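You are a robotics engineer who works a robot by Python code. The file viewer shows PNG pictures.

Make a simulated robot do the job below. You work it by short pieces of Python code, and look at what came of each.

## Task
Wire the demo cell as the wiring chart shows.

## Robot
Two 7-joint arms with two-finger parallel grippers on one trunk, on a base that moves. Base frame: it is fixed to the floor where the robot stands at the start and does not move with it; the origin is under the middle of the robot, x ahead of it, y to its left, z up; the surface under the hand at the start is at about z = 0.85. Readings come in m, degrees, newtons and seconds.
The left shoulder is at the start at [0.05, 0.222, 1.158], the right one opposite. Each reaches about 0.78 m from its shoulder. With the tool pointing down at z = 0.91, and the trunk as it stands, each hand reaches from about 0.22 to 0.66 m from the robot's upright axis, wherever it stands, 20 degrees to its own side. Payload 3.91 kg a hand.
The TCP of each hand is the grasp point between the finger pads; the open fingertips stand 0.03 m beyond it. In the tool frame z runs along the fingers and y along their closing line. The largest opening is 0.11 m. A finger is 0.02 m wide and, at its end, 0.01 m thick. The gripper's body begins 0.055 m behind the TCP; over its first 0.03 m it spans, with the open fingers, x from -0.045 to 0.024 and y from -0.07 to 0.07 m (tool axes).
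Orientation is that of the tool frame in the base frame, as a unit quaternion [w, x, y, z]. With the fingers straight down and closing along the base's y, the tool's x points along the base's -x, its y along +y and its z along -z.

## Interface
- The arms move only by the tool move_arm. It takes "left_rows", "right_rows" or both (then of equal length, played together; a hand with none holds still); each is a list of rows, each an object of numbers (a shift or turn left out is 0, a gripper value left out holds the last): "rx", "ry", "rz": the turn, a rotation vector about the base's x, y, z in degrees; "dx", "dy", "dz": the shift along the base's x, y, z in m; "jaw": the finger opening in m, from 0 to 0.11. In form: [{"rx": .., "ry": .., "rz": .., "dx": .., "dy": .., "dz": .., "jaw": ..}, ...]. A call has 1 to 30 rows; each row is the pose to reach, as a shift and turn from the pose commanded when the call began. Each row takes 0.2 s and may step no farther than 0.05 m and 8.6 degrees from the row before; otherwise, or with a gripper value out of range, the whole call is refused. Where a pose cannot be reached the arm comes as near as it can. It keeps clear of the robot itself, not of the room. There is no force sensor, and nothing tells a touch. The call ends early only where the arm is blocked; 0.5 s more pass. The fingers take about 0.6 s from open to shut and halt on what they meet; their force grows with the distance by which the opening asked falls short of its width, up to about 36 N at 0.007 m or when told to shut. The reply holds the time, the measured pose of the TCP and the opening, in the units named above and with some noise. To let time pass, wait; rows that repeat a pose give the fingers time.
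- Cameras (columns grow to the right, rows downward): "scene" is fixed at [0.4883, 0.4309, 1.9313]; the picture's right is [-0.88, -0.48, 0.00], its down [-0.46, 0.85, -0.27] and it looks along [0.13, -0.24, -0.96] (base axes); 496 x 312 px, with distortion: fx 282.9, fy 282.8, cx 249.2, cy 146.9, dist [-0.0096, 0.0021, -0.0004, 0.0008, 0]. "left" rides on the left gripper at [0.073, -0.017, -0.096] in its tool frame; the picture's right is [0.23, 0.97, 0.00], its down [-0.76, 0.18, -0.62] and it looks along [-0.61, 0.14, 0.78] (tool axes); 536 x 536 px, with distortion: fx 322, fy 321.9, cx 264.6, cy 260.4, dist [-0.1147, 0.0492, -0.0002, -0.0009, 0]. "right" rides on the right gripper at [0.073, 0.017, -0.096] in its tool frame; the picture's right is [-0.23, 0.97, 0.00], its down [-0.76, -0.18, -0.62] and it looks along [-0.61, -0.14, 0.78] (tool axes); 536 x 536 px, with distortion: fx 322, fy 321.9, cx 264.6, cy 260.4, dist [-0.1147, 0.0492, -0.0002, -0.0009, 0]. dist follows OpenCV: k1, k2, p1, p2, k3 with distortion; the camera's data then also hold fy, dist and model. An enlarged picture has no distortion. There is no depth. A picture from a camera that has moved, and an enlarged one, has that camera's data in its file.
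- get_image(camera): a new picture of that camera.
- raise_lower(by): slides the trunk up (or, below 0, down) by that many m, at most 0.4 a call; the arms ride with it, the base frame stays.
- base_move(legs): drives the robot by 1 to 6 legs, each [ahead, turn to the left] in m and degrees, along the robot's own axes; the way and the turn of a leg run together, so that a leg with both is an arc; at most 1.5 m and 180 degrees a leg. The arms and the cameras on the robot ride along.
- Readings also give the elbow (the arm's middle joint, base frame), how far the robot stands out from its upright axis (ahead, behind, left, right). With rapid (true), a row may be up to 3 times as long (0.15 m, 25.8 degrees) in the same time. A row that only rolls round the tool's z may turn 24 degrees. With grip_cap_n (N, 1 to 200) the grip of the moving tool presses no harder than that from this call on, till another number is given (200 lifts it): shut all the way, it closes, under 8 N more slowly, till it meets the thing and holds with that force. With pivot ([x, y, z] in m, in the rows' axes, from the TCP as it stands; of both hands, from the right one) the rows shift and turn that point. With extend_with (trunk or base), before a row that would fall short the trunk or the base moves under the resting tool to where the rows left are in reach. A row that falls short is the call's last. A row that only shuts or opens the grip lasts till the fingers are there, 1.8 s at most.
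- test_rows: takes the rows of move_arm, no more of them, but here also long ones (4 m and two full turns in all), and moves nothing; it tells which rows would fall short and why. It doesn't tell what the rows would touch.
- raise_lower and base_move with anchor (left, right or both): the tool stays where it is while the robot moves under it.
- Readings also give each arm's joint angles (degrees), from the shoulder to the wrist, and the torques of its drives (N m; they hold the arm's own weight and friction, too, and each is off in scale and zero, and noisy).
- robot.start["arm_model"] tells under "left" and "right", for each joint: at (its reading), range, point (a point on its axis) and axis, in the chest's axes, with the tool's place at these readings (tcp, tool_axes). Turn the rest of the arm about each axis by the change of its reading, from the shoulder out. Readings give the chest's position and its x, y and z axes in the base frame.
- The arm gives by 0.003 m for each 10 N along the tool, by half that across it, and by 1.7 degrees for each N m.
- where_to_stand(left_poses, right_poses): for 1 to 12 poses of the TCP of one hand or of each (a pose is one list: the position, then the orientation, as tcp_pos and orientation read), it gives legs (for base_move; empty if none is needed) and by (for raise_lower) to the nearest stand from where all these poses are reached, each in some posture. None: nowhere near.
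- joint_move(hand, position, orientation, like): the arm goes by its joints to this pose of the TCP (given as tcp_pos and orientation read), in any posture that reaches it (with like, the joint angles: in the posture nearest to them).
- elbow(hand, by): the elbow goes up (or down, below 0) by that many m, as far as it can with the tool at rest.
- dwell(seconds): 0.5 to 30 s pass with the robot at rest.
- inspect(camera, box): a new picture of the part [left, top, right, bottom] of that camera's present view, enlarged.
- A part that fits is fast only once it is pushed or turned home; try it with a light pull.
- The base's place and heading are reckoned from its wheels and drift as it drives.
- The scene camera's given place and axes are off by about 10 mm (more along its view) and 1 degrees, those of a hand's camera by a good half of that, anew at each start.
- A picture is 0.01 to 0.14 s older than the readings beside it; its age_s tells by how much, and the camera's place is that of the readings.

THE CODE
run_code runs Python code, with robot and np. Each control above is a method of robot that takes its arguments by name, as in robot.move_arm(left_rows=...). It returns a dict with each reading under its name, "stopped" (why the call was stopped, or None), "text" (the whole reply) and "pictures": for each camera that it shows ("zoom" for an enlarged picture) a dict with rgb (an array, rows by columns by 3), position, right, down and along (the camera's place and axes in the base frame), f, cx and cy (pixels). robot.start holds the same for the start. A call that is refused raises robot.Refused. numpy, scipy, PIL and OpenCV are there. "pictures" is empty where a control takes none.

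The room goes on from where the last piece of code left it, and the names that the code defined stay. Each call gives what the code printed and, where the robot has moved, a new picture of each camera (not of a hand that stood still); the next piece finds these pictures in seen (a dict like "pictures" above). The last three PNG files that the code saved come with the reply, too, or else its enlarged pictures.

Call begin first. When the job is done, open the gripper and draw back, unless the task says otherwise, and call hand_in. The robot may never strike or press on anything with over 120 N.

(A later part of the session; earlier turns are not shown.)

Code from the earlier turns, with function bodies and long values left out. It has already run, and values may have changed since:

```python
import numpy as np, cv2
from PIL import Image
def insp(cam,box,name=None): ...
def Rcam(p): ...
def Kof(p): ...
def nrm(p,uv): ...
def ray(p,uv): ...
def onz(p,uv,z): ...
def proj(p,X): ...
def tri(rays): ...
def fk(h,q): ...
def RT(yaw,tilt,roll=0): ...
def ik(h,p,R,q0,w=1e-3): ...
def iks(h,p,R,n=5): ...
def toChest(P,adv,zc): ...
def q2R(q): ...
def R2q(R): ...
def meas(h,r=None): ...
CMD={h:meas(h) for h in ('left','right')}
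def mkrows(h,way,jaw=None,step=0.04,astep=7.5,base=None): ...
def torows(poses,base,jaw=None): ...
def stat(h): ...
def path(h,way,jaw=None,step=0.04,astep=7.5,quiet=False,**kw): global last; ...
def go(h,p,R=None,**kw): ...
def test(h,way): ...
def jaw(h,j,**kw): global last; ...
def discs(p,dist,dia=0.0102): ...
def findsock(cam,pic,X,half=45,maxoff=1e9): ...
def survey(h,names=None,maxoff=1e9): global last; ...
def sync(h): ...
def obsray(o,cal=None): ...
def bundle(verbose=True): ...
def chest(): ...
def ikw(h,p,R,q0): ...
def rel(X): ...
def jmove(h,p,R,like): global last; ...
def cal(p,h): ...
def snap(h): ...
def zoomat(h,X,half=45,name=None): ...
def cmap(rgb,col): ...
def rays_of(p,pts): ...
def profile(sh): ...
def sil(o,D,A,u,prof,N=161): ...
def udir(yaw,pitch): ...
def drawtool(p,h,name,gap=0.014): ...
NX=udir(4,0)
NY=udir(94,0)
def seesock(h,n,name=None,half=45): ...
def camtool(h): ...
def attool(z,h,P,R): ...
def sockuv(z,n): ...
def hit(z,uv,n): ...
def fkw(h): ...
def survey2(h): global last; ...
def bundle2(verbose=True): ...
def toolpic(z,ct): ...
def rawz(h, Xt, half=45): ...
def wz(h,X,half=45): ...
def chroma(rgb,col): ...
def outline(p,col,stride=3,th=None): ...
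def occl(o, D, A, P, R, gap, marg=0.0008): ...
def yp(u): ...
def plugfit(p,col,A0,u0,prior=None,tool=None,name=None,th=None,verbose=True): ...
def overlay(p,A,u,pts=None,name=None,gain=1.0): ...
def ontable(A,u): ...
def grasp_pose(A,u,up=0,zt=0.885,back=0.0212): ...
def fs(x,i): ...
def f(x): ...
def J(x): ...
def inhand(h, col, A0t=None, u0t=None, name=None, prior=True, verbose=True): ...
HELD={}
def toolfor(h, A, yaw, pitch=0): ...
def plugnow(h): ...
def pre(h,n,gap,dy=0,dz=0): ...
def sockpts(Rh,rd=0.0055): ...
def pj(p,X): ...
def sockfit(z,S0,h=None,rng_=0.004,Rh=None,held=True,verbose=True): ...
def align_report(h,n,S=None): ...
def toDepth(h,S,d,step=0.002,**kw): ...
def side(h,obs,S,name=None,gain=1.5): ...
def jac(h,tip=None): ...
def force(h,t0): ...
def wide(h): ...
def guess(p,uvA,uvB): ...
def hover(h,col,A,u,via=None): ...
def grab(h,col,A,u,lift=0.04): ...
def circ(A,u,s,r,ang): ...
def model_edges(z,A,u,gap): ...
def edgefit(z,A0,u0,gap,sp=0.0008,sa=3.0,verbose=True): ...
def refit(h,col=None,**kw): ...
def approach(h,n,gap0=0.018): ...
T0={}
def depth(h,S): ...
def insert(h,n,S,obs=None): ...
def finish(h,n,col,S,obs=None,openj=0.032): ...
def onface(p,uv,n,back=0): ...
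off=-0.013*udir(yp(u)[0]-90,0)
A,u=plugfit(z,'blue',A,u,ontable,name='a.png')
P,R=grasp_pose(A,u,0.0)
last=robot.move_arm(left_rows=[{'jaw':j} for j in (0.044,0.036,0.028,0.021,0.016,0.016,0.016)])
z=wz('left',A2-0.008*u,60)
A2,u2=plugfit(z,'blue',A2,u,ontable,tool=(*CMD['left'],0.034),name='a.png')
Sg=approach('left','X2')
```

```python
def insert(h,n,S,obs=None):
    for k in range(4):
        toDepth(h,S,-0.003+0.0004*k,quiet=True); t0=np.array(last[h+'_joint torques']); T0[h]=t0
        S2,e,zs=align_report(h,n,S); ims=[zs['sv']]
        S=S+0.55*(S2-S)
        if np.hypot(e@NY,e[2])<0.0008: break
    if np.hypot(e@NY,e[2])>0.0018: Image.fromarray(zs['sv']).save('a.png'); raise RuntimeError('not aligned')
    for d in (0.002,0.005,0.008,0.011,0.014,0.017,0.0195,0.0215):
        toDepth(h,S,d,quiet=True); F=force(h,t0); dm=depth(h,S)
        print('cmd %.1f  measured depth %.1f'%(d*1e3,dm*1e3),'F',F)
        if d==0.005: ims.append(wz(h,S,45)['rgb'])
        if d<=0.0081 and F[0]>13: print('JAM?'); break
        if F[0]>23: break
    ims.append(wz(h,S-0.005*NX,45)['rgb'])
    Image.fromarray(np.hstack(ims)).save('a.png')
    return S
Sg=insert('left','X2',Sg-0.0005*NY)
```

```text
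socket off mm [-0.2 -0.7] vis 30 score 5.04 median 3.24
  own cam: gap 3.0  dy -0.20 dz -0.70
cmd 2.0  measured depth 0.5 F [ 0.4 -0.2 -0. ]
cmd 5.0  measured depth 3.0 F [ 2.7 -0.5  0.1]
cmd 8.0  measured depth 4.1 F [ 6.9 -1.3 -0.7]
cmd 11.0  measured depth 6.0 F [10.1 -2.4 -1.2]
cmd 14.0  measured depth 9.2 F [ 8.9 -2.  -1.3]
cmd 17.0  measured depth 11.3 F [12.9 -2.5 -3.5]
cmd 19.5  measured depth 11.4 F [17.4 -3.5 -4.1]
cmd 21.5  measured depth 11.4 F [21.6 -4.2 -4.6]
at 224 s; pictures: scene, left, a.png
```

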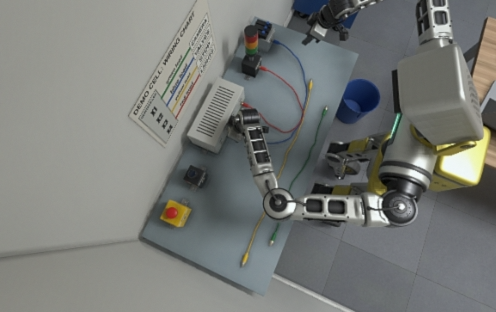

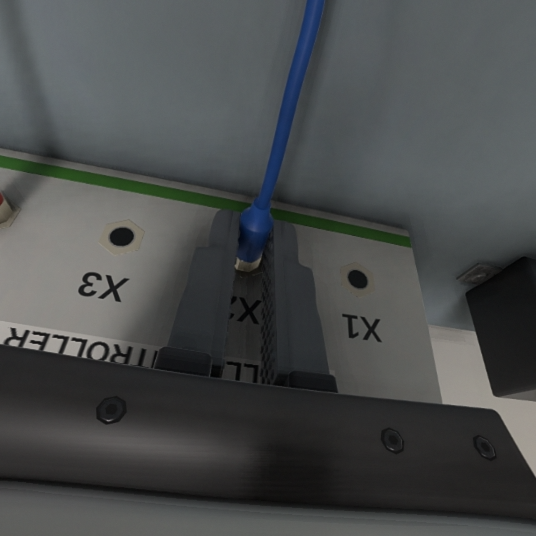

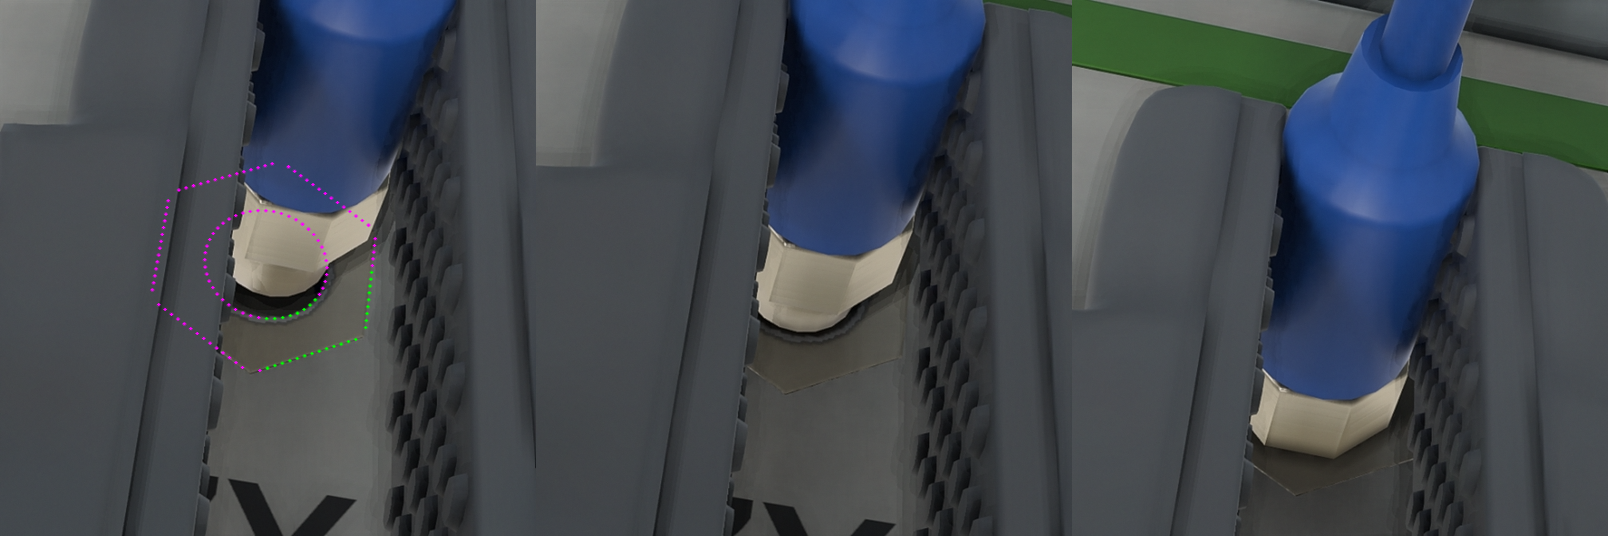

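```python
finish('left','X2','blue',Sg)
path('left',[((0.62,0.25,1.03),RT(4,15)),((0.58,0.36,1.06),RT(4,15))],jaw=0.11)
go('right',(0.55,-0.12,1.05),RT(4,-8),jaw=0.11)
insp('scene',[220,50,350,190],'b.png')
```

```text
pull F [-4.7 -0.4  1. ] depth 11.0
push F [16.4 -3.3 -2. ] depth 12.1
rest F [ 1.7 -2.3 -0.1]
left t 227.5 p [0.7105 0.1626 0.9223] err mm [-1.2 -0.2 -0.4] deg [0.   0.01 0.15] gap 0.0324 q [80.3, 25.9, -90.9, 78.6, 65.8, -71.8, 56.8] elb [0.4451, 0.3605, 1.1367] zc 1.1852
left t 228.7 p [0.6846 0.1607 0.9681] err mm [-0.1 -0.3 -1.6] deg [0.11 0.13 0.17] gap 0.0324 q [86.4, 30.2, -90.7, 89.2, 69.6, -77.6, 61.3] elb [0.4369, 0.3791, 1.1621] zc 1.1781
left t 230.8 p [0.5805 0.3602 1.0609] err mm [0.5 0.2 0.9] deg [-0.24 -0.41 -0.34] gap 0.1101 q [92.3, 68.6, -80.2, 108.2, 85.0, -89.1, 39.1] elb [0.2915, 0.5094, 1.1873] zc 1.1781
right t 232.1 p [ 0.5486 -0.1194  1.0499] err mm [-1.4  0.6 -0.1] deg [-0.09  0.26 -0.2 ] gap 0.1099 q [110.9, 40.5, -104.8, 106.9, -67.8, 88.4, -116.6] elb [0.4507, -0.376, 1.2602] zc 1.1785
at 232 s; pictures: scene, right, left, a.png, b.png
```

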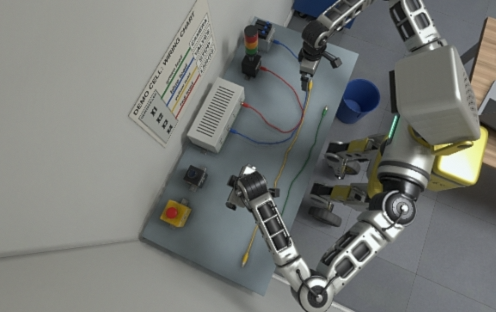

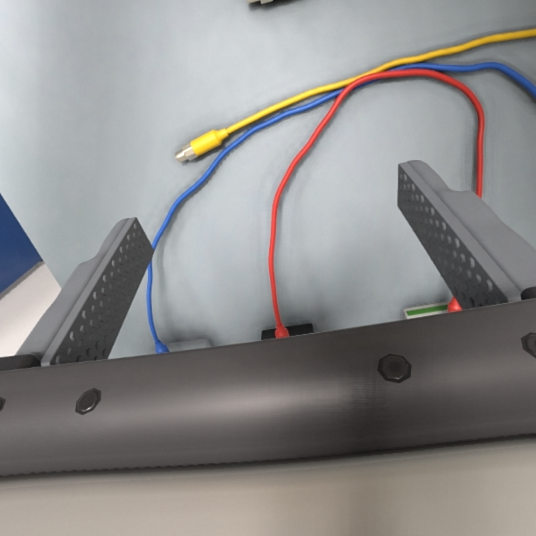

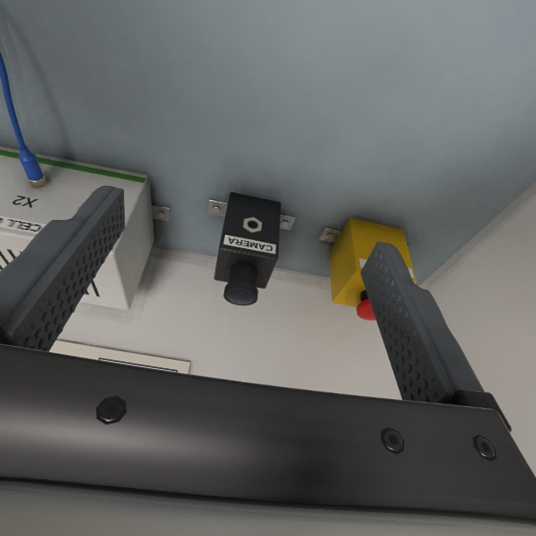

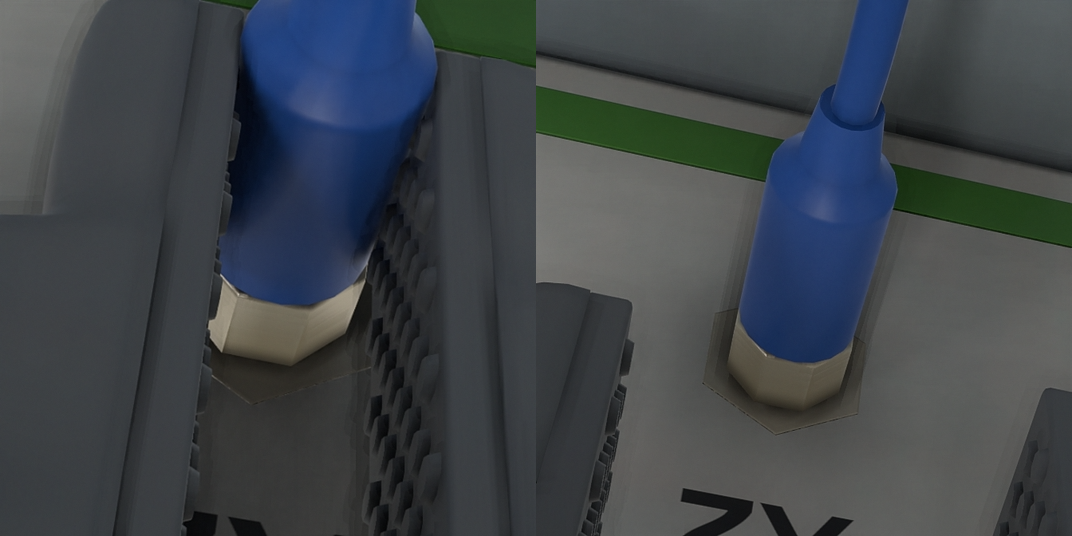

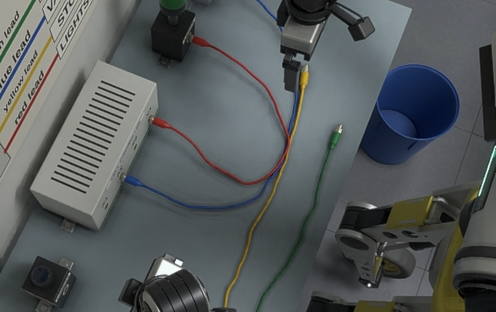

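```python
w=wide('right')
A,u=guess(w,(194,149),(226,132))
zy=wz('right',A-0.008*u,60); A,u=plugfit(zy,'yellow',A,u,ontable,name='a.png')
pz=insp('right',[300,20,460,140],'b.png')
m,t=cmap(zy['rgb'],'blue'); ys,xs=np.where(m>t)
B=np.array([onz(zy,(x,y),0.8545) for x,y in zip(xs[::25],ys[::25])]); v=udir(yp(u)[0]+90,0)
ss=(B-A)@u; vv=(B-A)@v
for s0 in np.arange(-0.04,0.035,0.005):
    k=np.abs(ss-s0)<0.0025
    if k.any(): print(round(s0*1e3),round(vv[k].min()*1e3,1))
```

```text
guess [ 0.5434 -0.1906  0.859 ] (np.float64(-72.49621334786718), np.float64(0.0)) 0.033030802583349964
fit yellow [ 543.26 -189.96  858.25  -72.77   -0.01] n 85 of 164 rms mm 0.079
-40 9.6
-35 10.3
-30 11.3
-25 12.2
-20 13.1
-15 14.9
-10 17.3
-5 19.1
0 21.6
5 23.7
10 26.1
15 27.4
20 28.3
25 29.3
30 31.1
35 32.0
at 232 s; pictures: a.png, b.png
```

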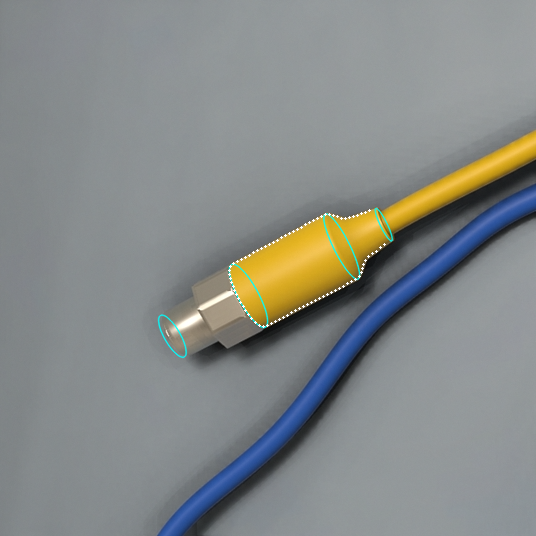

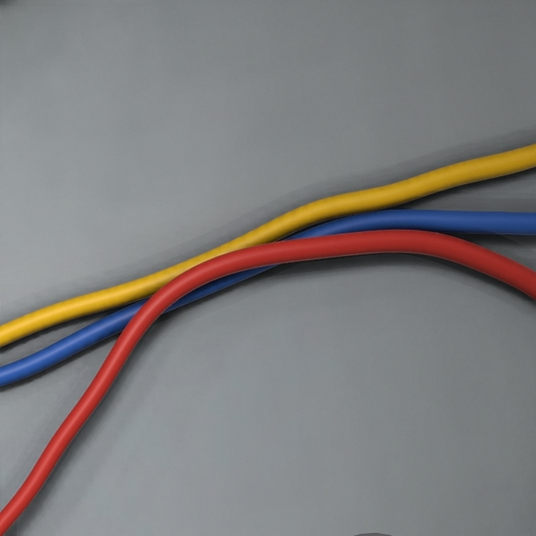

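```python
P,R=grasp_pose(A,u,0.03,back=0.0)
An=A-0.035*v+0.002*u
test('right',[(P+[0,0,0.05],R),(P,R),grasp_pose(A,u,0,back=0),grasp_pose(An,udir(-85,0),0,back=0),grasp_pose(An,udir(-85,0),0)])
path('right',[(P+[0,0,0.05],R),(P,R)],jaw=0.0225)
z=wz('right',A,65); A,u=plugfit(z,'yellow',A,u,ontable,name='a.png',tool=(*CMD['right'],0.0225))
```

```text
every row is in reach
right t 235.2 p [ 0.5429 -0.189   0.9141] err mm [-0.4  1.  -0.2] deg [0.05 0.08 0.02] gap 0.0224 q [105.3, 39.5, -125.9, 118.4, -100.7, 79.7, -24.5] elb [0.4598, -0.3723, 1.231] zc 1.177
fit yellow [ 541.63 -188.11  858.67  -73.16    0.12] n 170 of 170 rms mm 0.036
at 235 s; pictures: scene, right, a.png
```

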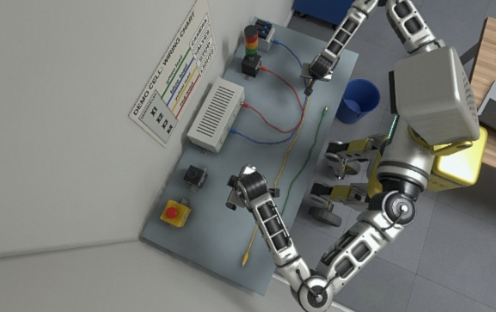

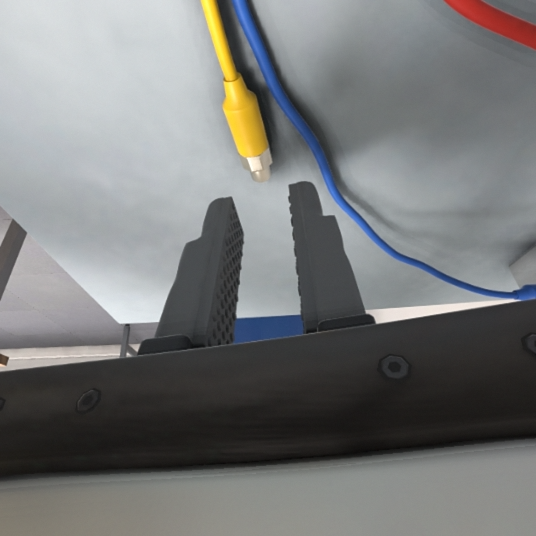

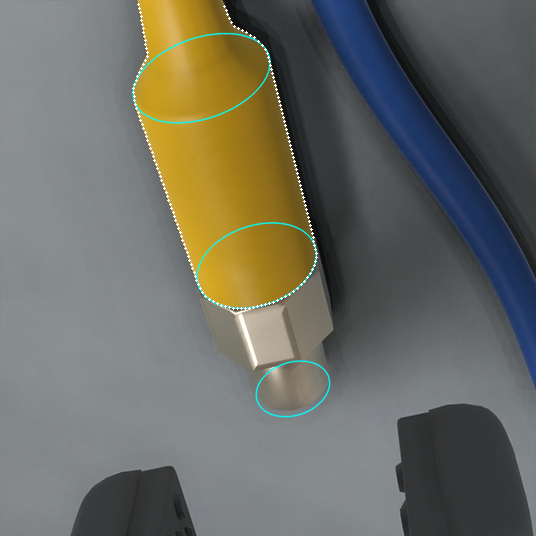

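```python
v=udir(yp(u)[0]+90,0)
P,R=grasp_pose(A,u,0.0007,back=0.0); P=P-0.0008*v
go('right',P+[0,0,0.012],R); go('right',P,R,step=0.006)
Image.fromarray(wz('right',A,70)['rgb']).save('a.png')
```

```text
right t 235.8 p [ 0.5412 -0.1869  0.8972] err mm [0.3 1.4 0.2] deg [ 0.15  0.07 -0.17] gap 0.0224 q [103.0, 38.5, -126.6, 117.7, -102.7, 78.5, -22.7] elb [0.4594, -0.3667, 1.2213] zc 1.177
right t 236.6 p [ 0.5404 -0.1884  0.8846] err mm [-0.5 -0.1 -0.4] deg [ 0.15  0.07 -0.17] gap 0.0224 q [101.2, 38.1, -127.2, 116.8, -104.3, 77.4, -22.2] elb [0.4664, -0.3659, 1.2113] zc 1.177
at 237 s; pictures: scene, right, a.png
```

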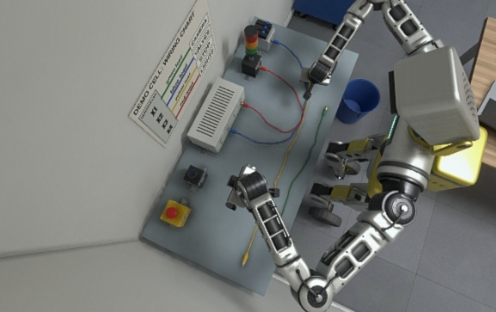

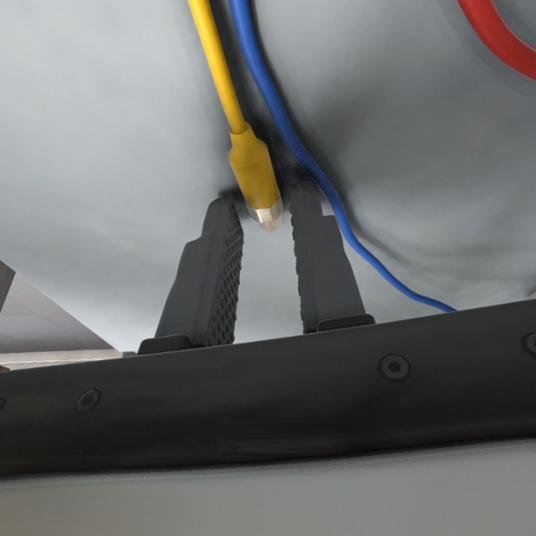

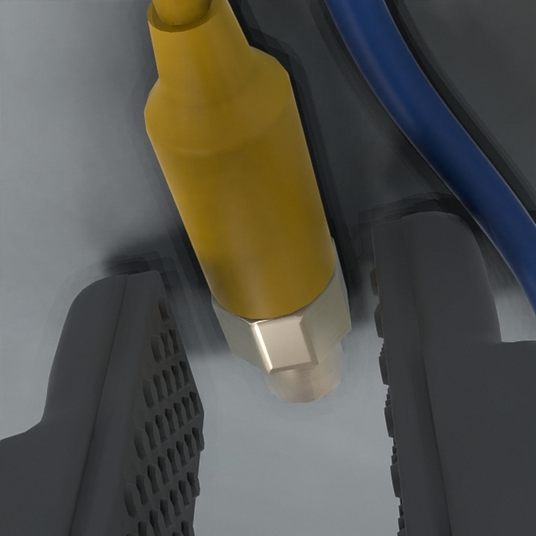

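```python
jaw('right',0.009)
An=A-0.036*v+0.002*u; un=udir(-83,0)
Pn,Rn=grasp_pose(An,un,0.0007,back=0.0)
path('right',[(P+[0,0,0.003],R),(Pn+[0,0,0.003],Rn),(Pn,Rn)],step=0.008,astep=3)
jaw('right',0.034)
P,R=grasp_pose(An,un,0.03)
path('right',[(Pn+[0,0,0.03],Rn),(P,R)],step=0.012)
z=wz('right',An-0.008*un,65); A,u=plugfit(z,'yellow',An,un,ontable); A,u=plugfit(z,'yellow',A,u,ontable,name='a.png')
```

```text
right t 237.3 p [ 0.5404 -0.1884  0.8845] err mm [-0.5 -0.1 -0.5] deg [ 0.15  0.07 -0.17] gap 0.0127 q [101.2, 38.1, -127.2, 116.8, -104.3, 77.4, -22.2] elb [0.4664, -0.3659, 1.2113] zc 1.177
right t 239.0 p [ 0.5075 -0.2012  0.8854] err mm [-0.3 -0.7  0.4] deg [ 0.19 -0.12  0.18] gap 0.0127 q [101.0, 41.6, -127.4, 122.4, -104.1, 79.7, -11.2] elb [0.4575, -0.3806, 1.2094] zc 1.177
right t 239.6 p [ 0.5076 -0.2011  0.8854] err mm [-0.2 -0.6  0.4] deg [ 0.27 -0.12 -0.31] gap 0.0336 q [100.9, 41.6, -127.3, 122.2, -103.9, 79.7, -10.8] elb [0.4553, -0.3829, 1.2106] zc 1.177
right t 241.1 p [ 0.5047 -0.1795  0.9142] err mm [-0.5 -0.1 -0.1] deg [ 0.09 -0.12 -0.23] gap 0.0336 q [103.4, 39.2, -123.5, 123.6, -98.6, 83.2, -9.3] elb [0.4602, -0.3668, 1.2202] zc 1.177
fit yellow [ 508.03 -200.06  858.02  -82.67    0.36] n 143 of 195 rms mm 0.035
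fit yellow [ 508.03 -200.06  858.02  -82.67    0.36] n 143 of 195 rms mm 0.035
at 241 s; pictures: scene, right, a.png
```

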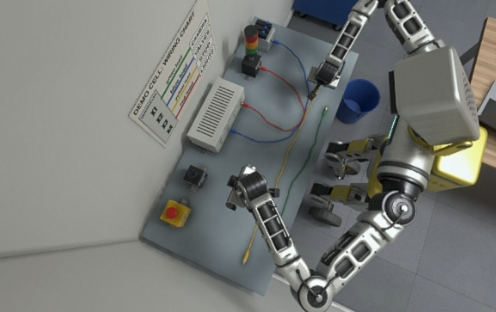

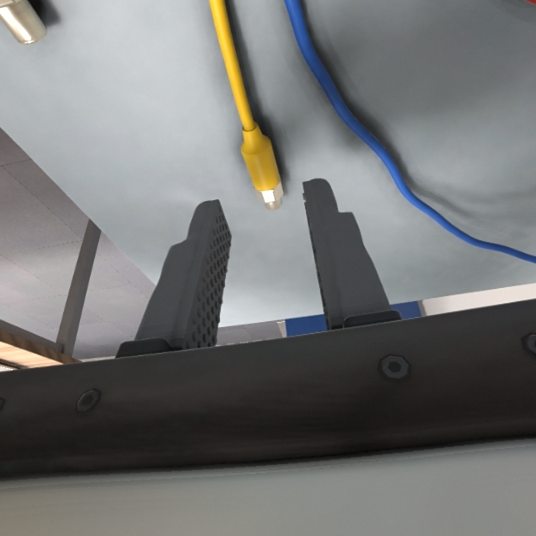

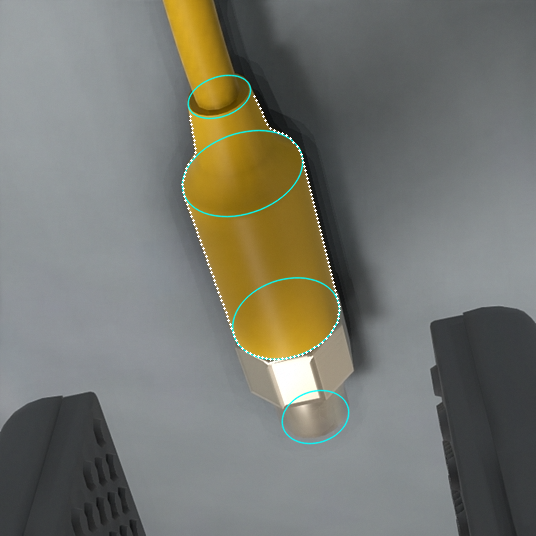

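```python
grasp_pose.__defaults__=(0,0.8845,0.0212)
grab('right','yellow',A,u,lift=0.06)
way=[toolfor('right',(0.55,-0.12,0.95),-55),toolfor('right',(0.62,0.0,0.96),-15),toolfor('right',(0.675,0.10,0.945),4),toolfor('right',(0.695,0.102,0.91),4),pre('right','X3',0.018),pre('right','X3',-0.022)]
test('right',way)
```

```text
right t 242.5 p [ 0.5057 -0.1797  0.8841] err mm [ 0.4 -0.7 -0.4] deg [ 0.09 -0.03 -0.08] gap 0.0336 q [99.2, 37.8, -125.2, 121.5, -103.0, 80.7, -8.3] elb [0.4717, -0.3645, 1.2044] zc 1.177
fit yellow [ 20.98   0.17 -26.27  -0.16   0.19] n 172 of 214 rms mm 0.027
right t 243.0 p [ 0.5059 -0.1797  0.884 ] err mm [ 0.6 -0.7 -0.5] deg [ 0.09 -0.03 -0.08] gap 0.0122 q [99.2, 37.8, -125.2, 121.5, -103.0, 80.7, -8.3] elb [0.4717, -0.3645, 1.2044] zc 1.177
right t 244.3 p [ 0.5056 -0.1794  0.9442] err mm [ 0.3 -0.4 -0.3] deg [ 0.09 -0.03 -0.08] gap 0.0122 q [106.7, 40.8, -120.3, 125.2, -94.7, 86.6, -11.2] elb [0.4539, -0.3762, 1.2336] zc 1.177
edgefit [ 21.37   0.34 -25.94   0.32   1.71] tip [ 40.66   0.45 -25.36] score 3.7 132
every row is in reach
at 244 s; pictures: scene, right, a.png
```

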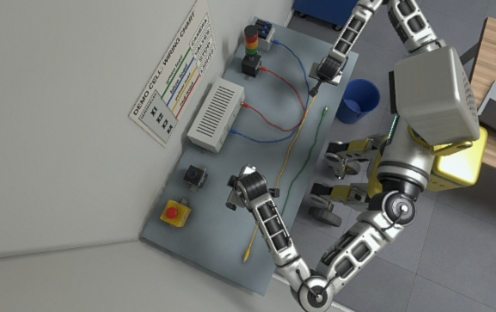

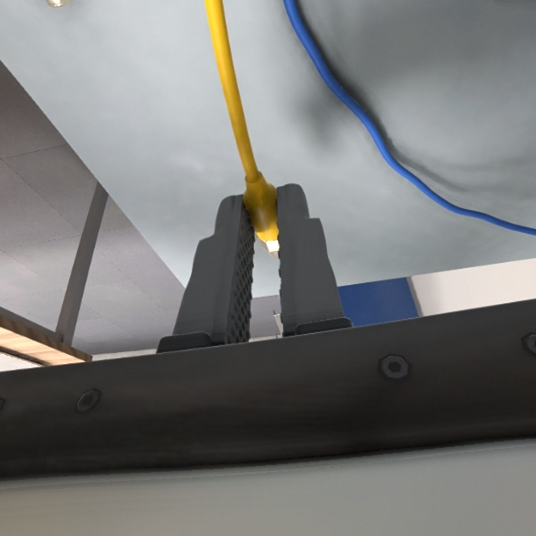

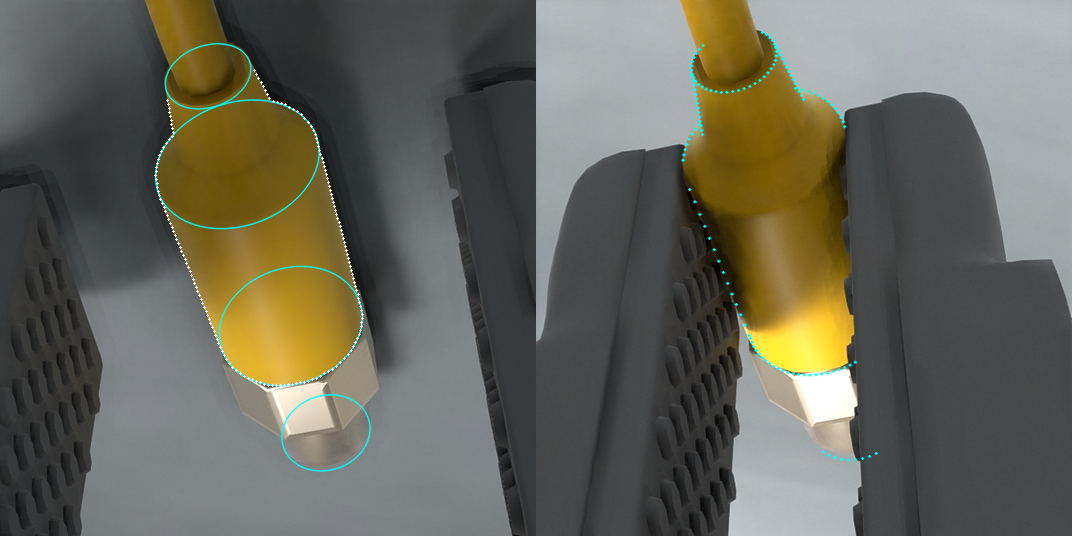

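```python
path('right',[toolfor('right',(0.58,-0.15,0.96),-50),toolfor('right',(0.655,-0.02,0.97),-15),toolfor('right',(0.69,0.101,0.94),4)],step=0.02,astep=6)
insp('scene',[190,50,350,280],'a.png')
```

```text
right t 248.9 p [0.6686 0.0995 0.9672] err mm [-0.9  0.2  0.6] deg [-0.14 -0.01  0.13] gap 0.0122 q [97.1, -1.6, -107.5, 69.4, -94.9, 70.4, -106.2] elb [0.5057, -0.1636, 1.21] zc 1.1799
at 249 s; pictures: scene, right, a.png
```

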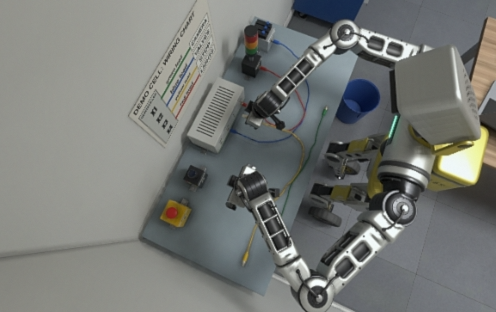

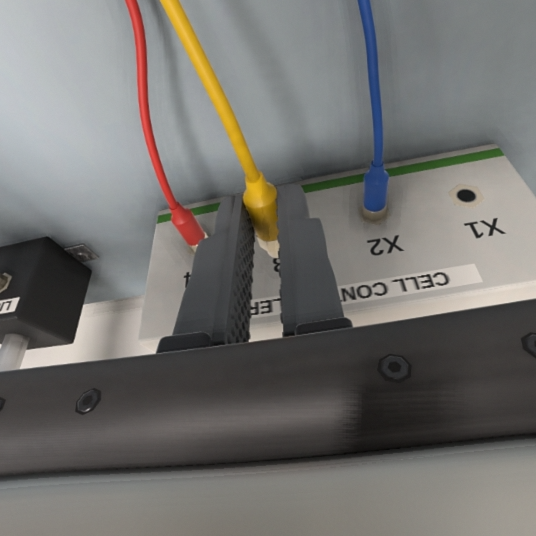

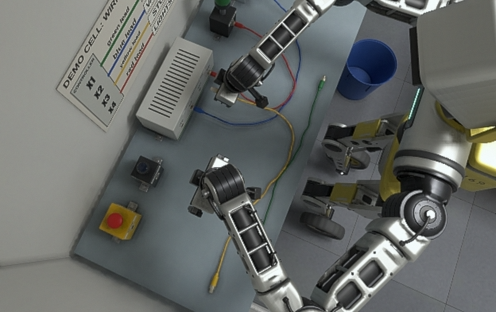

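```python
A_,u_,z=refit('right'); HELD['right']=(A_,u_)
path('right',[toolfor('right',(0.70,0.102,0.912),4),pre('right','X3',0.018)],step=0.012)
Sg=approach('right','X3')
```

```text
edgefit [ 21.12   0.18 -26.16  -0.21   0.94] tip [ 40.42   0.11 -25.84] score 3.77 133
right t 250.2 p [0.6875 0.1001 0.9232] err mm [-0.1 -0.8  0.2] deg [-0.01 -0.05 -0.02] gap 0.0122 q [91.7, -3.6, -109.9, 62.8, -97.8, 65.6, -108.9] elb [0.5031, -0.1549, 1.1815] zc 1.1799
edgefit [ 21.21  -0.02 -26.36  -0.58   0.72] tip [ 40.51  -0.21 -26.11] score 3.6 133
socket off mm [-0.15 -0.15] vis 26 score 5.26 median 3.2
  own cam: gap 14.0  dy -0.15 dz -0.15
right t 251.5 p [0.6992 0.1022 0.9212] err mm [-1.2  0.5 -1.8] deg [ 0.14  0.16 -0.01] gap 0.0122 q [90.8, -4.9, -109.5, 58.1, -96.9, 65.3, -113.0] elb [0.5043, -0.1495, 1.1774] zc 1.1799
edgefit [ 21.08  -0.03 -26.27  -0.62   0.64] tip [ 40.38  -0.24 -26.05] score 3.94 133
socket off mm [0.5  0.45] vis 22 score 5.51 median 3.21
  own cam: gap 5.1  dy 0.53 dz 0.39
at 252 s; pictures: scene, right, a.png
```

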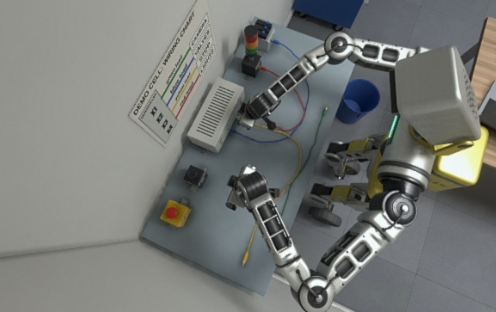

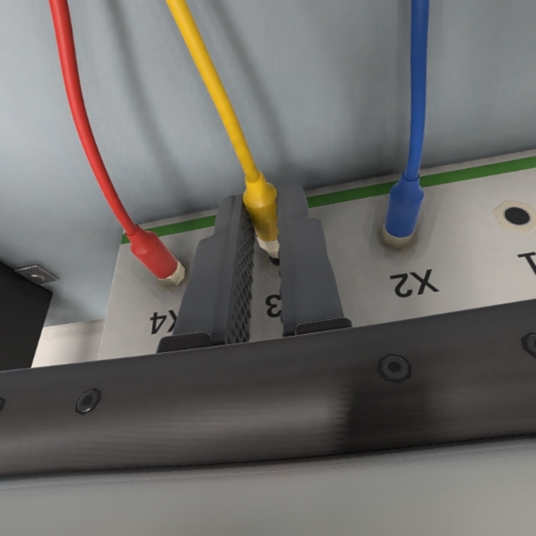

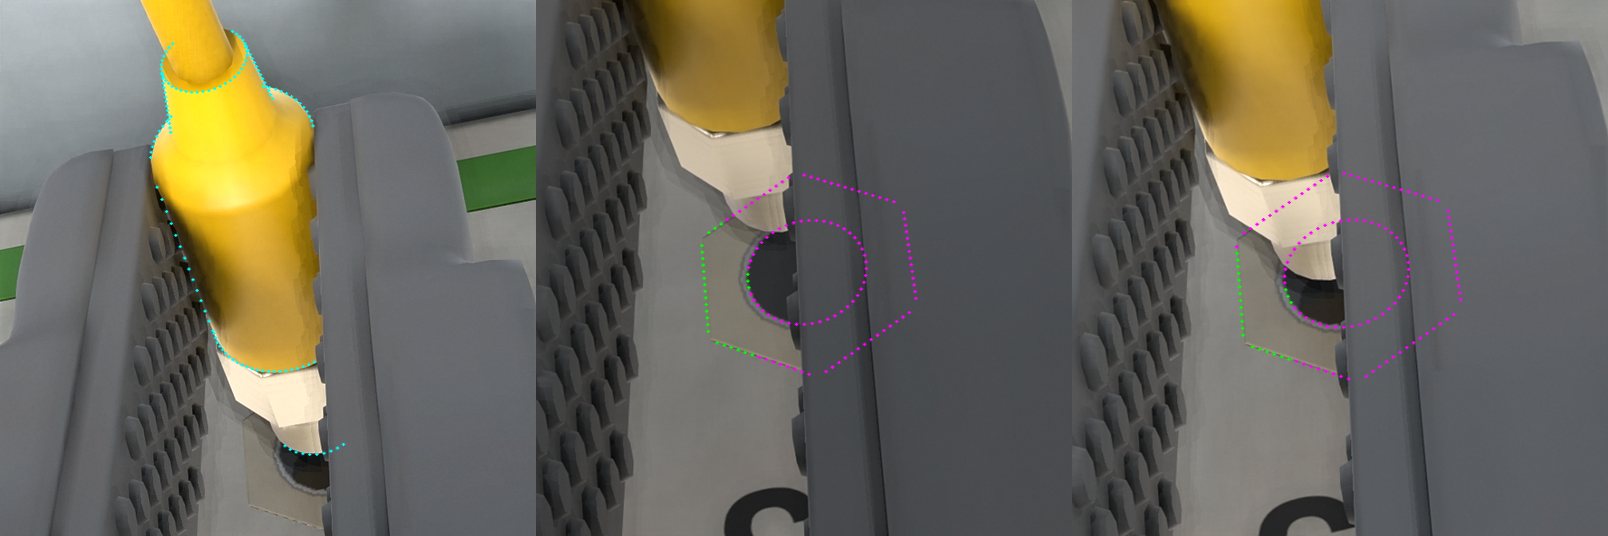

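```python
Sg=insert('right','X3',Sg)
```

```text
socket off mm [ 0.05 -0.9 ] vis 22 score 5.14 median 3.17
  own cam: gap 3.0  dy 0.05 dz -0.90
socket off mm [-0.15  0.4 ] vis 28 score 5.45 median 3.32
  own cam: gap 2.6  dy -0.15 dz 0.40
cmd 2.0  measured depth 2.0 F [1.8 1.9 0. ]
cmd 5.0  measured depth 3.1 F [ 4.   2.2 -0.1]
cmd 8.0  measured depth 2.8 F [ 6.4  2.2 -0.4]
cmd 11.0  measured depth 5.6 F [10.6  3.7 -1.4]
cmd 14.0  measured depth 9.5 F [10.6  3.9 -1.9]
cmd 17.0  measured depth 10.1 F [13.3  4.3 -1.3]
cmd 19.5  measured depth 10.1 F [18.2  5.7 -2. ]
cmd 21.5  measured depth 10.2 F [23.1  6.4 -2.3]
at 258 s; pictures: scene, right, a.png
```

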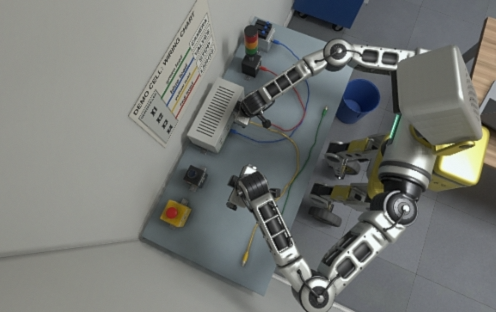

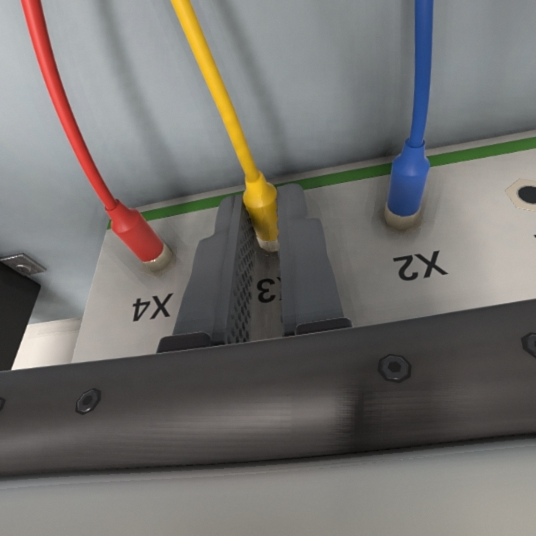

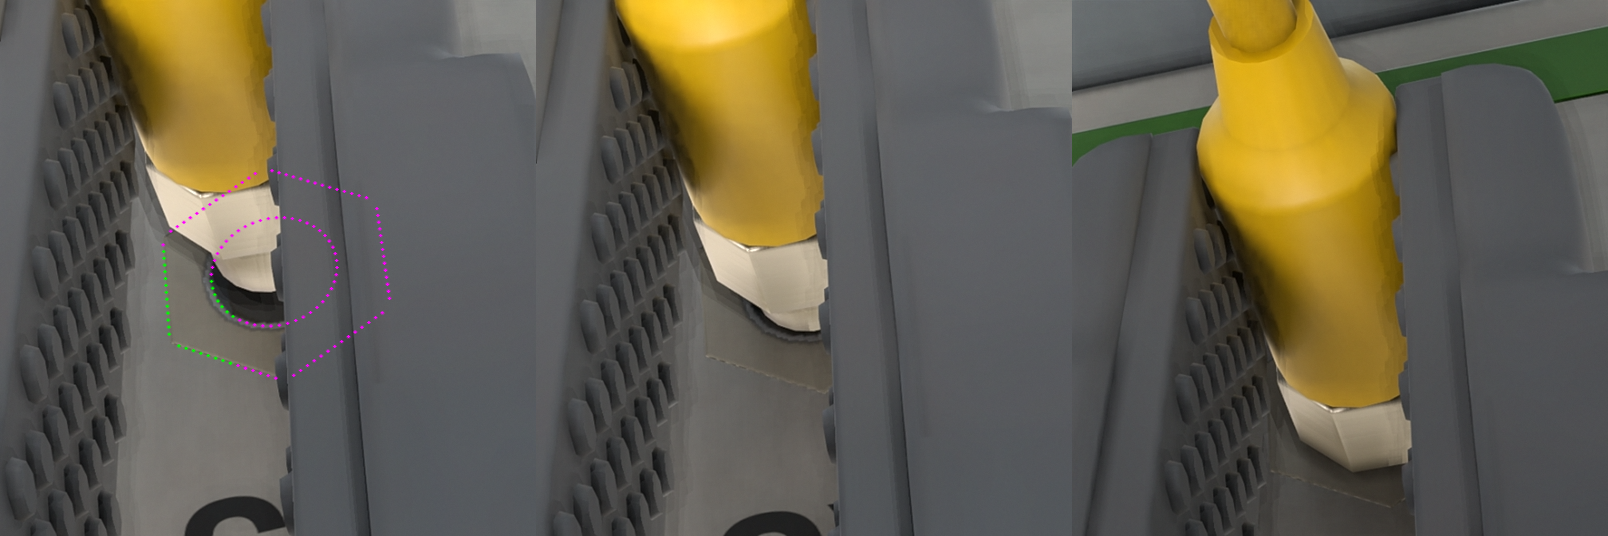

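```python
finish('right','X3','yellow',Sg)
path('right',[((0.64,0.04,1.03),RT(4,20)),((0.60,-0.22,1.05),RT(4,15))])
test('left',[((0.52,0.40,1.02),RT(60,15)),((0.47,0.45,0.99),RT(94,20))])
path('left',[((0.52,0.40,1.02),RT(60,15)),((0.47,0.44,0.99),RT(90,15))],jaw=0.06)
print(last['stands out'])
```

```text
pull F [-2.   1.   0.3] depth 9.5
push F [17.9  5.7 -2.1] depth 10.3
rest F [ 5.2  2.3 -1. ]
right t 260.9 p [0.7162 0.1042 0.9238] err mm [-0.5  0.9  0.8] deg [ 0.14  0.12 -0.06] gap 0.0321 q [89.5, -7.4, -108.7, 50.8, -95.9, 65.2, -117.9] elb [0.5011, -0.1323, 1.171] zc 1.1811
right t 262.2 p [0.6906 0.1003 0.9693] err mm [ 0.4 -1.  -0.9] deg [ 0.14  0.12 -0.06] gap 0.0321 q [96.2, -2.6, -106.8, 64.1, -95.0, 69.5, -111.0] elb [0.5053, -0.1581, 1.2075] zc 1.1811
right t 264.7 p [ 0.6001 -0.2206  1.0502] err mm [ 0.1 -0.6  0.2] deg [-0.06 -0.18  0.04] gap 0.0321 q [114.7, 61.3, -108.5, 116.3, -90.3, 79.0, -125.7] elb [0.3764, -0.4538, 1.2391] zc 1.1794
every row is in reach
left t 267.7 p [0.4695 0.4392 0.9903] err mm [-0.5 -0.8  0.3] deg [0.03 0.24 0.03] gap 0.0598 q [84.3, 83.4, -85.1, 119.6, 76.4, -97.8, 121.4] elb [0.2177, 0.5278, 1.1761] zc 1.1794
[0.465, 0.293, 0.578, 0.541]
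at 268 s; pictures: scene, right, left, a.png
```

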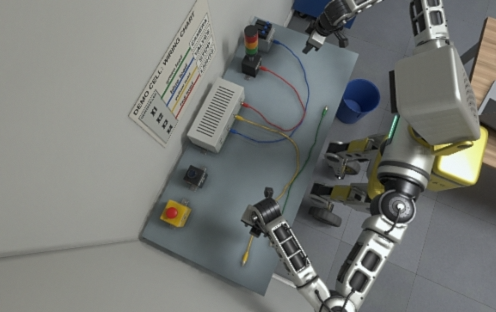

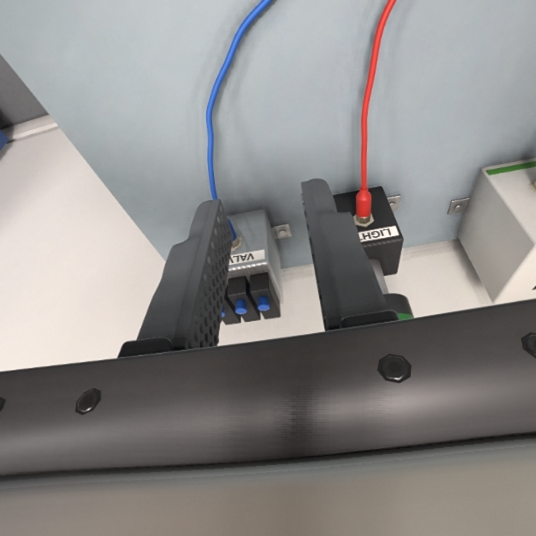

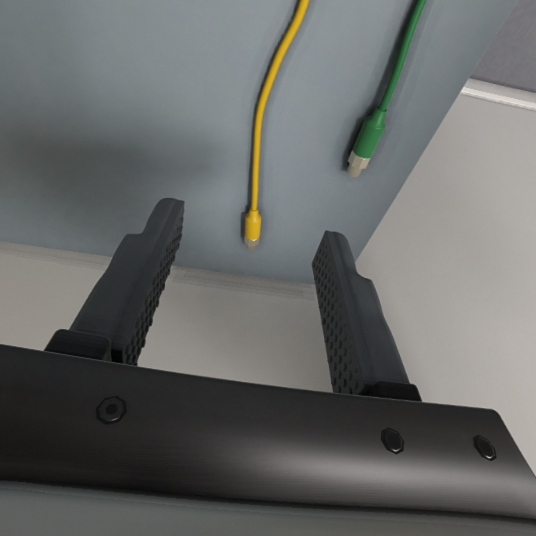

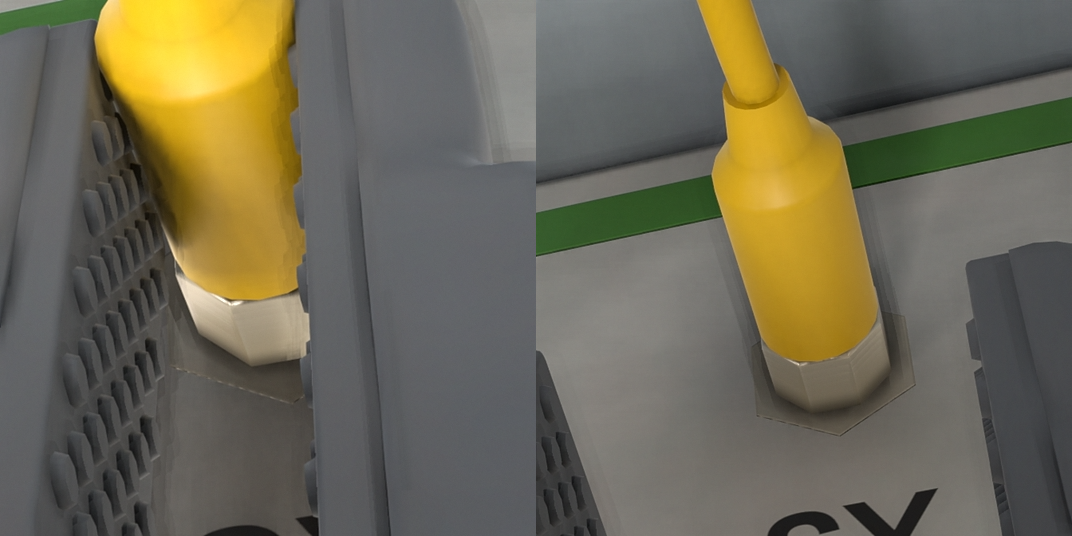

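```python
w=wide('left')
A,u=guess(w,(252,235),(254,210)); Ag,ug=guess(w,(363,150),(381,110))
A,u=hover('left','yellow',A,u); print(last['stands out'])
```

```text
guess [0.4568 0.5656 0.859 ] (np.float64(98.04300099041056), np.float64(0.0)) 0.032270131360514
guess [0.3996 0.4548 0.859 ] (np.float64(93.8715487327211), np.float64(0.0)) 0.030125676627579954
left t 269.1 p [0.4596 0.5439 0.9143] err mm [-0.1 -0.7 -0.2] deg [-0.07 -0.24 -0.18] gap 0.0398 q [73.7, 87.3, -89.7, 104.8, 66.4, -82.8, 115.7] elb [0.1958, 0.5295, 1.1704] zc 1.1794
fit yellow [455.41 565.3  858.33  99.08   0.4 ] n 124 of 191 rms mm 0.031
fit yellow [455.44 565.13 858.47  99.04   0.34] n 146 of 200 rms mm 0.03
[0.465, 0.293, 0.574, 0.541]
at 269 s; pictures: scene, left, a.png
```

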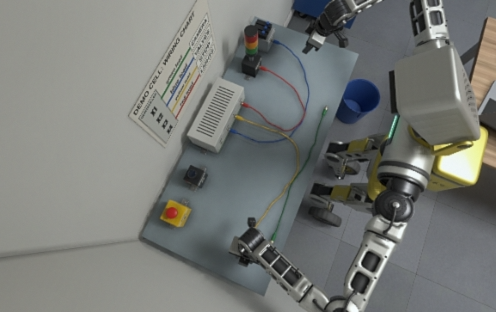

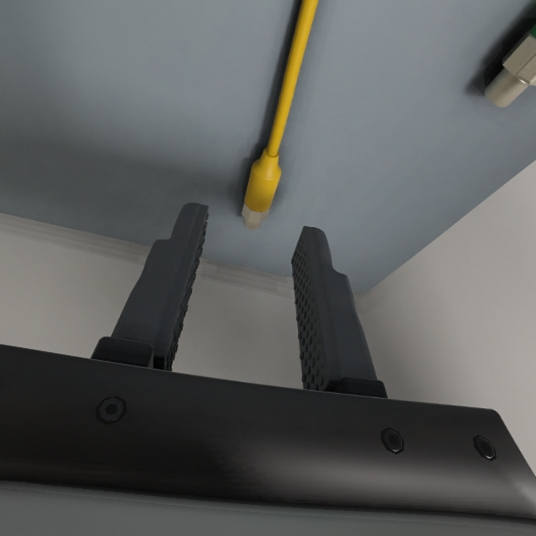

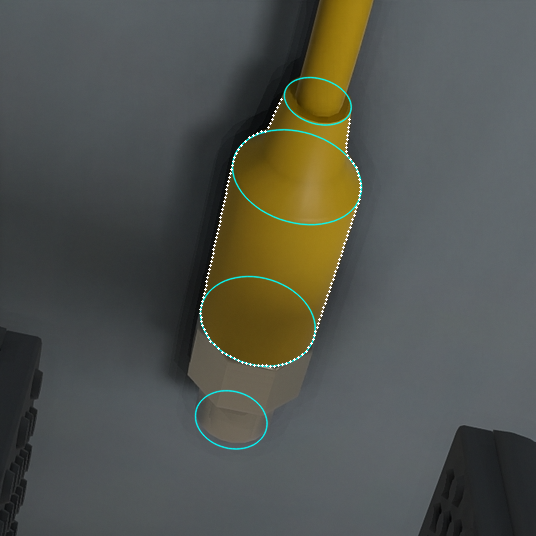

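```python
grab('left','yellow',A,u)
way=[toolfor('left',(0.52,0.55,0.905),60),toolfor('left',(0.60,0.53,0.903),20),toolfor('left',(0.655,0.53,0.898),4),pre('left','STOP',0.018)]
test('left',way)
```

```text
left t 270.6 p [0.4584 0.5437 0.8832] err mm [-0.4 -0.5 -1.3] deg [ 0.02 -0.18 -0.1 ] gap 0.0338 q [70.4, 85.5, -91.6, 102.7, 64.8, -78.4, 118.5] elb [0.2026, 0.528, 1.1631] zc 1.1794
fit yellow [ 21.19   0.03 -26.01  -0.01   0.24] n 159 of 212 rms mm 0.057
left t 271.2 p [0.4584 0.5438 0.8831] err mm [-0.4 -0.4 -1.4] deg [ 0.02 -0.18 -0.1 ] gap 0.0124 q [70.4, 85.5, -91.6, 102.7, 64.8, -78.3, 118.5] elb [0.2026, 0.528, 1.1631] zc 1.1794
left t 272.2 p [0.4585 0.5446 0.9234] err mm [-0.3  0.4 -1.1] deg [ 0.02 -0.18 -0.1 ] gap 0.0124 q [73.4, 87.9, -87.6, 105.4, 67.1, -84.7, 116.0] elb [0.1902, 0.5285, 1.1724] zc 1.1794
edgefit [ 21.35  -0.25 -25.97   0.19   0.6 ] tip [ 40.64  -0.19 -25.76] score 3.56 140
every row is in reach
at 272 s; pictures: scene, left, a.png
```

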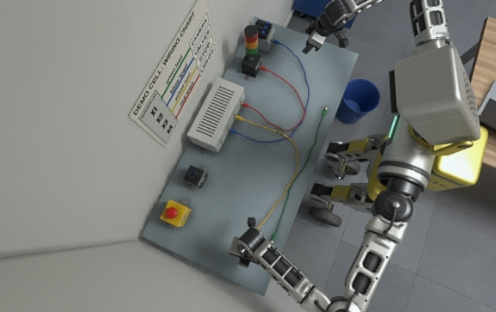

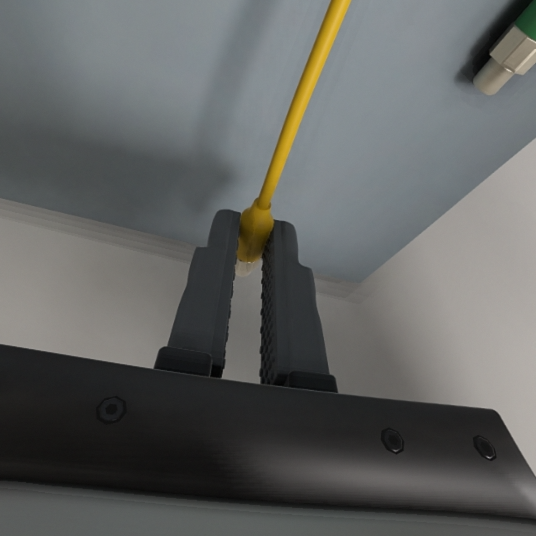

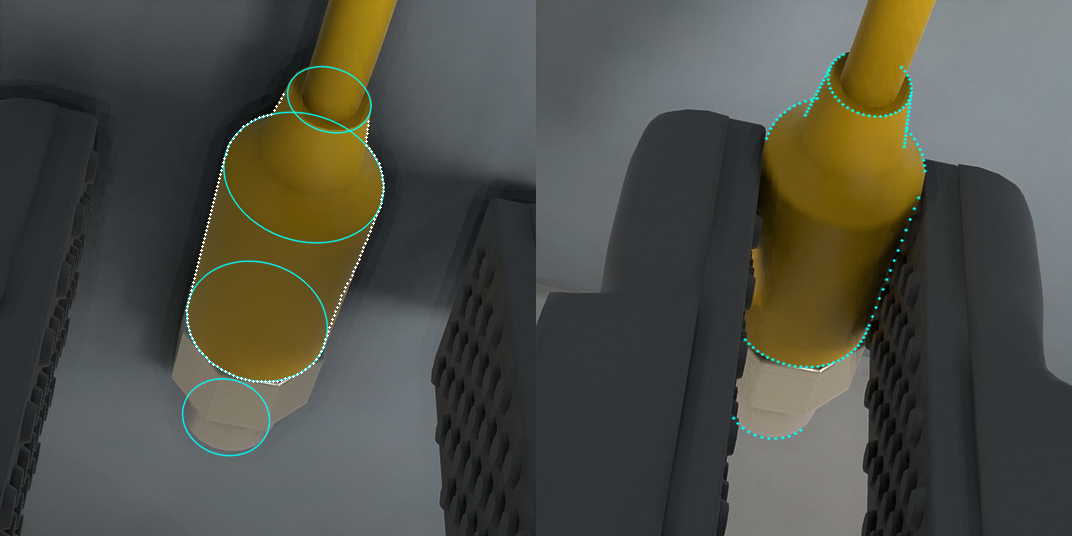

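```python
path('left',way,step=0.02,astep=6); print(last['stands out'])
Sg=approach('left','STOP')
```

```text
left t 276.4 p [0.6565 0.5295 0.9208] err mm [-0.5 -1.  -0.6] deg [ 0.04 -0.07  0.03] gap 0.0124 q [77.7, 63.8, -86.5, 66.4, 87.1, -61.6, 2.7] elb [0.3082, 0.4978, 1.1461] zc 1.1768
[0.567, 0.293, 0.544, 0.541]
edgefit [ 21.18  -0.19 -25.94   0.53   0.49] tip [ 40.48  -0.01 -25.78] score 3.53 139
socket off mm [0.6 1.6] vis 51 score 4.64 median 2.78
  own cam: gap 14.0  dy 0.60 dz 1.60
left t 277.7 p [0.6694 0.5321 0.9221] err mm [-0.7 -0.  -0.8] deg [ 0.02  0.16 -0.21] gap 0.0124 q [77.9, 60.6, -85.8, 60.9, 88.0, -62.3, -0.4] elb [0.3216, 0.4913, 1.1421] zc 1.1768
edgefit [ 21.09  -0.21 -25.9    0.5    0.45] tip [ 40.38  -0.04 -25.75] score 3.87 139
socket off mm [-1.  -0.2] vis 32 score 4.28 median 2.63
  own cam: gap 5.1  dy -0.97 dz -0.24
at 278 s; pictures: scene, left, a.png
```

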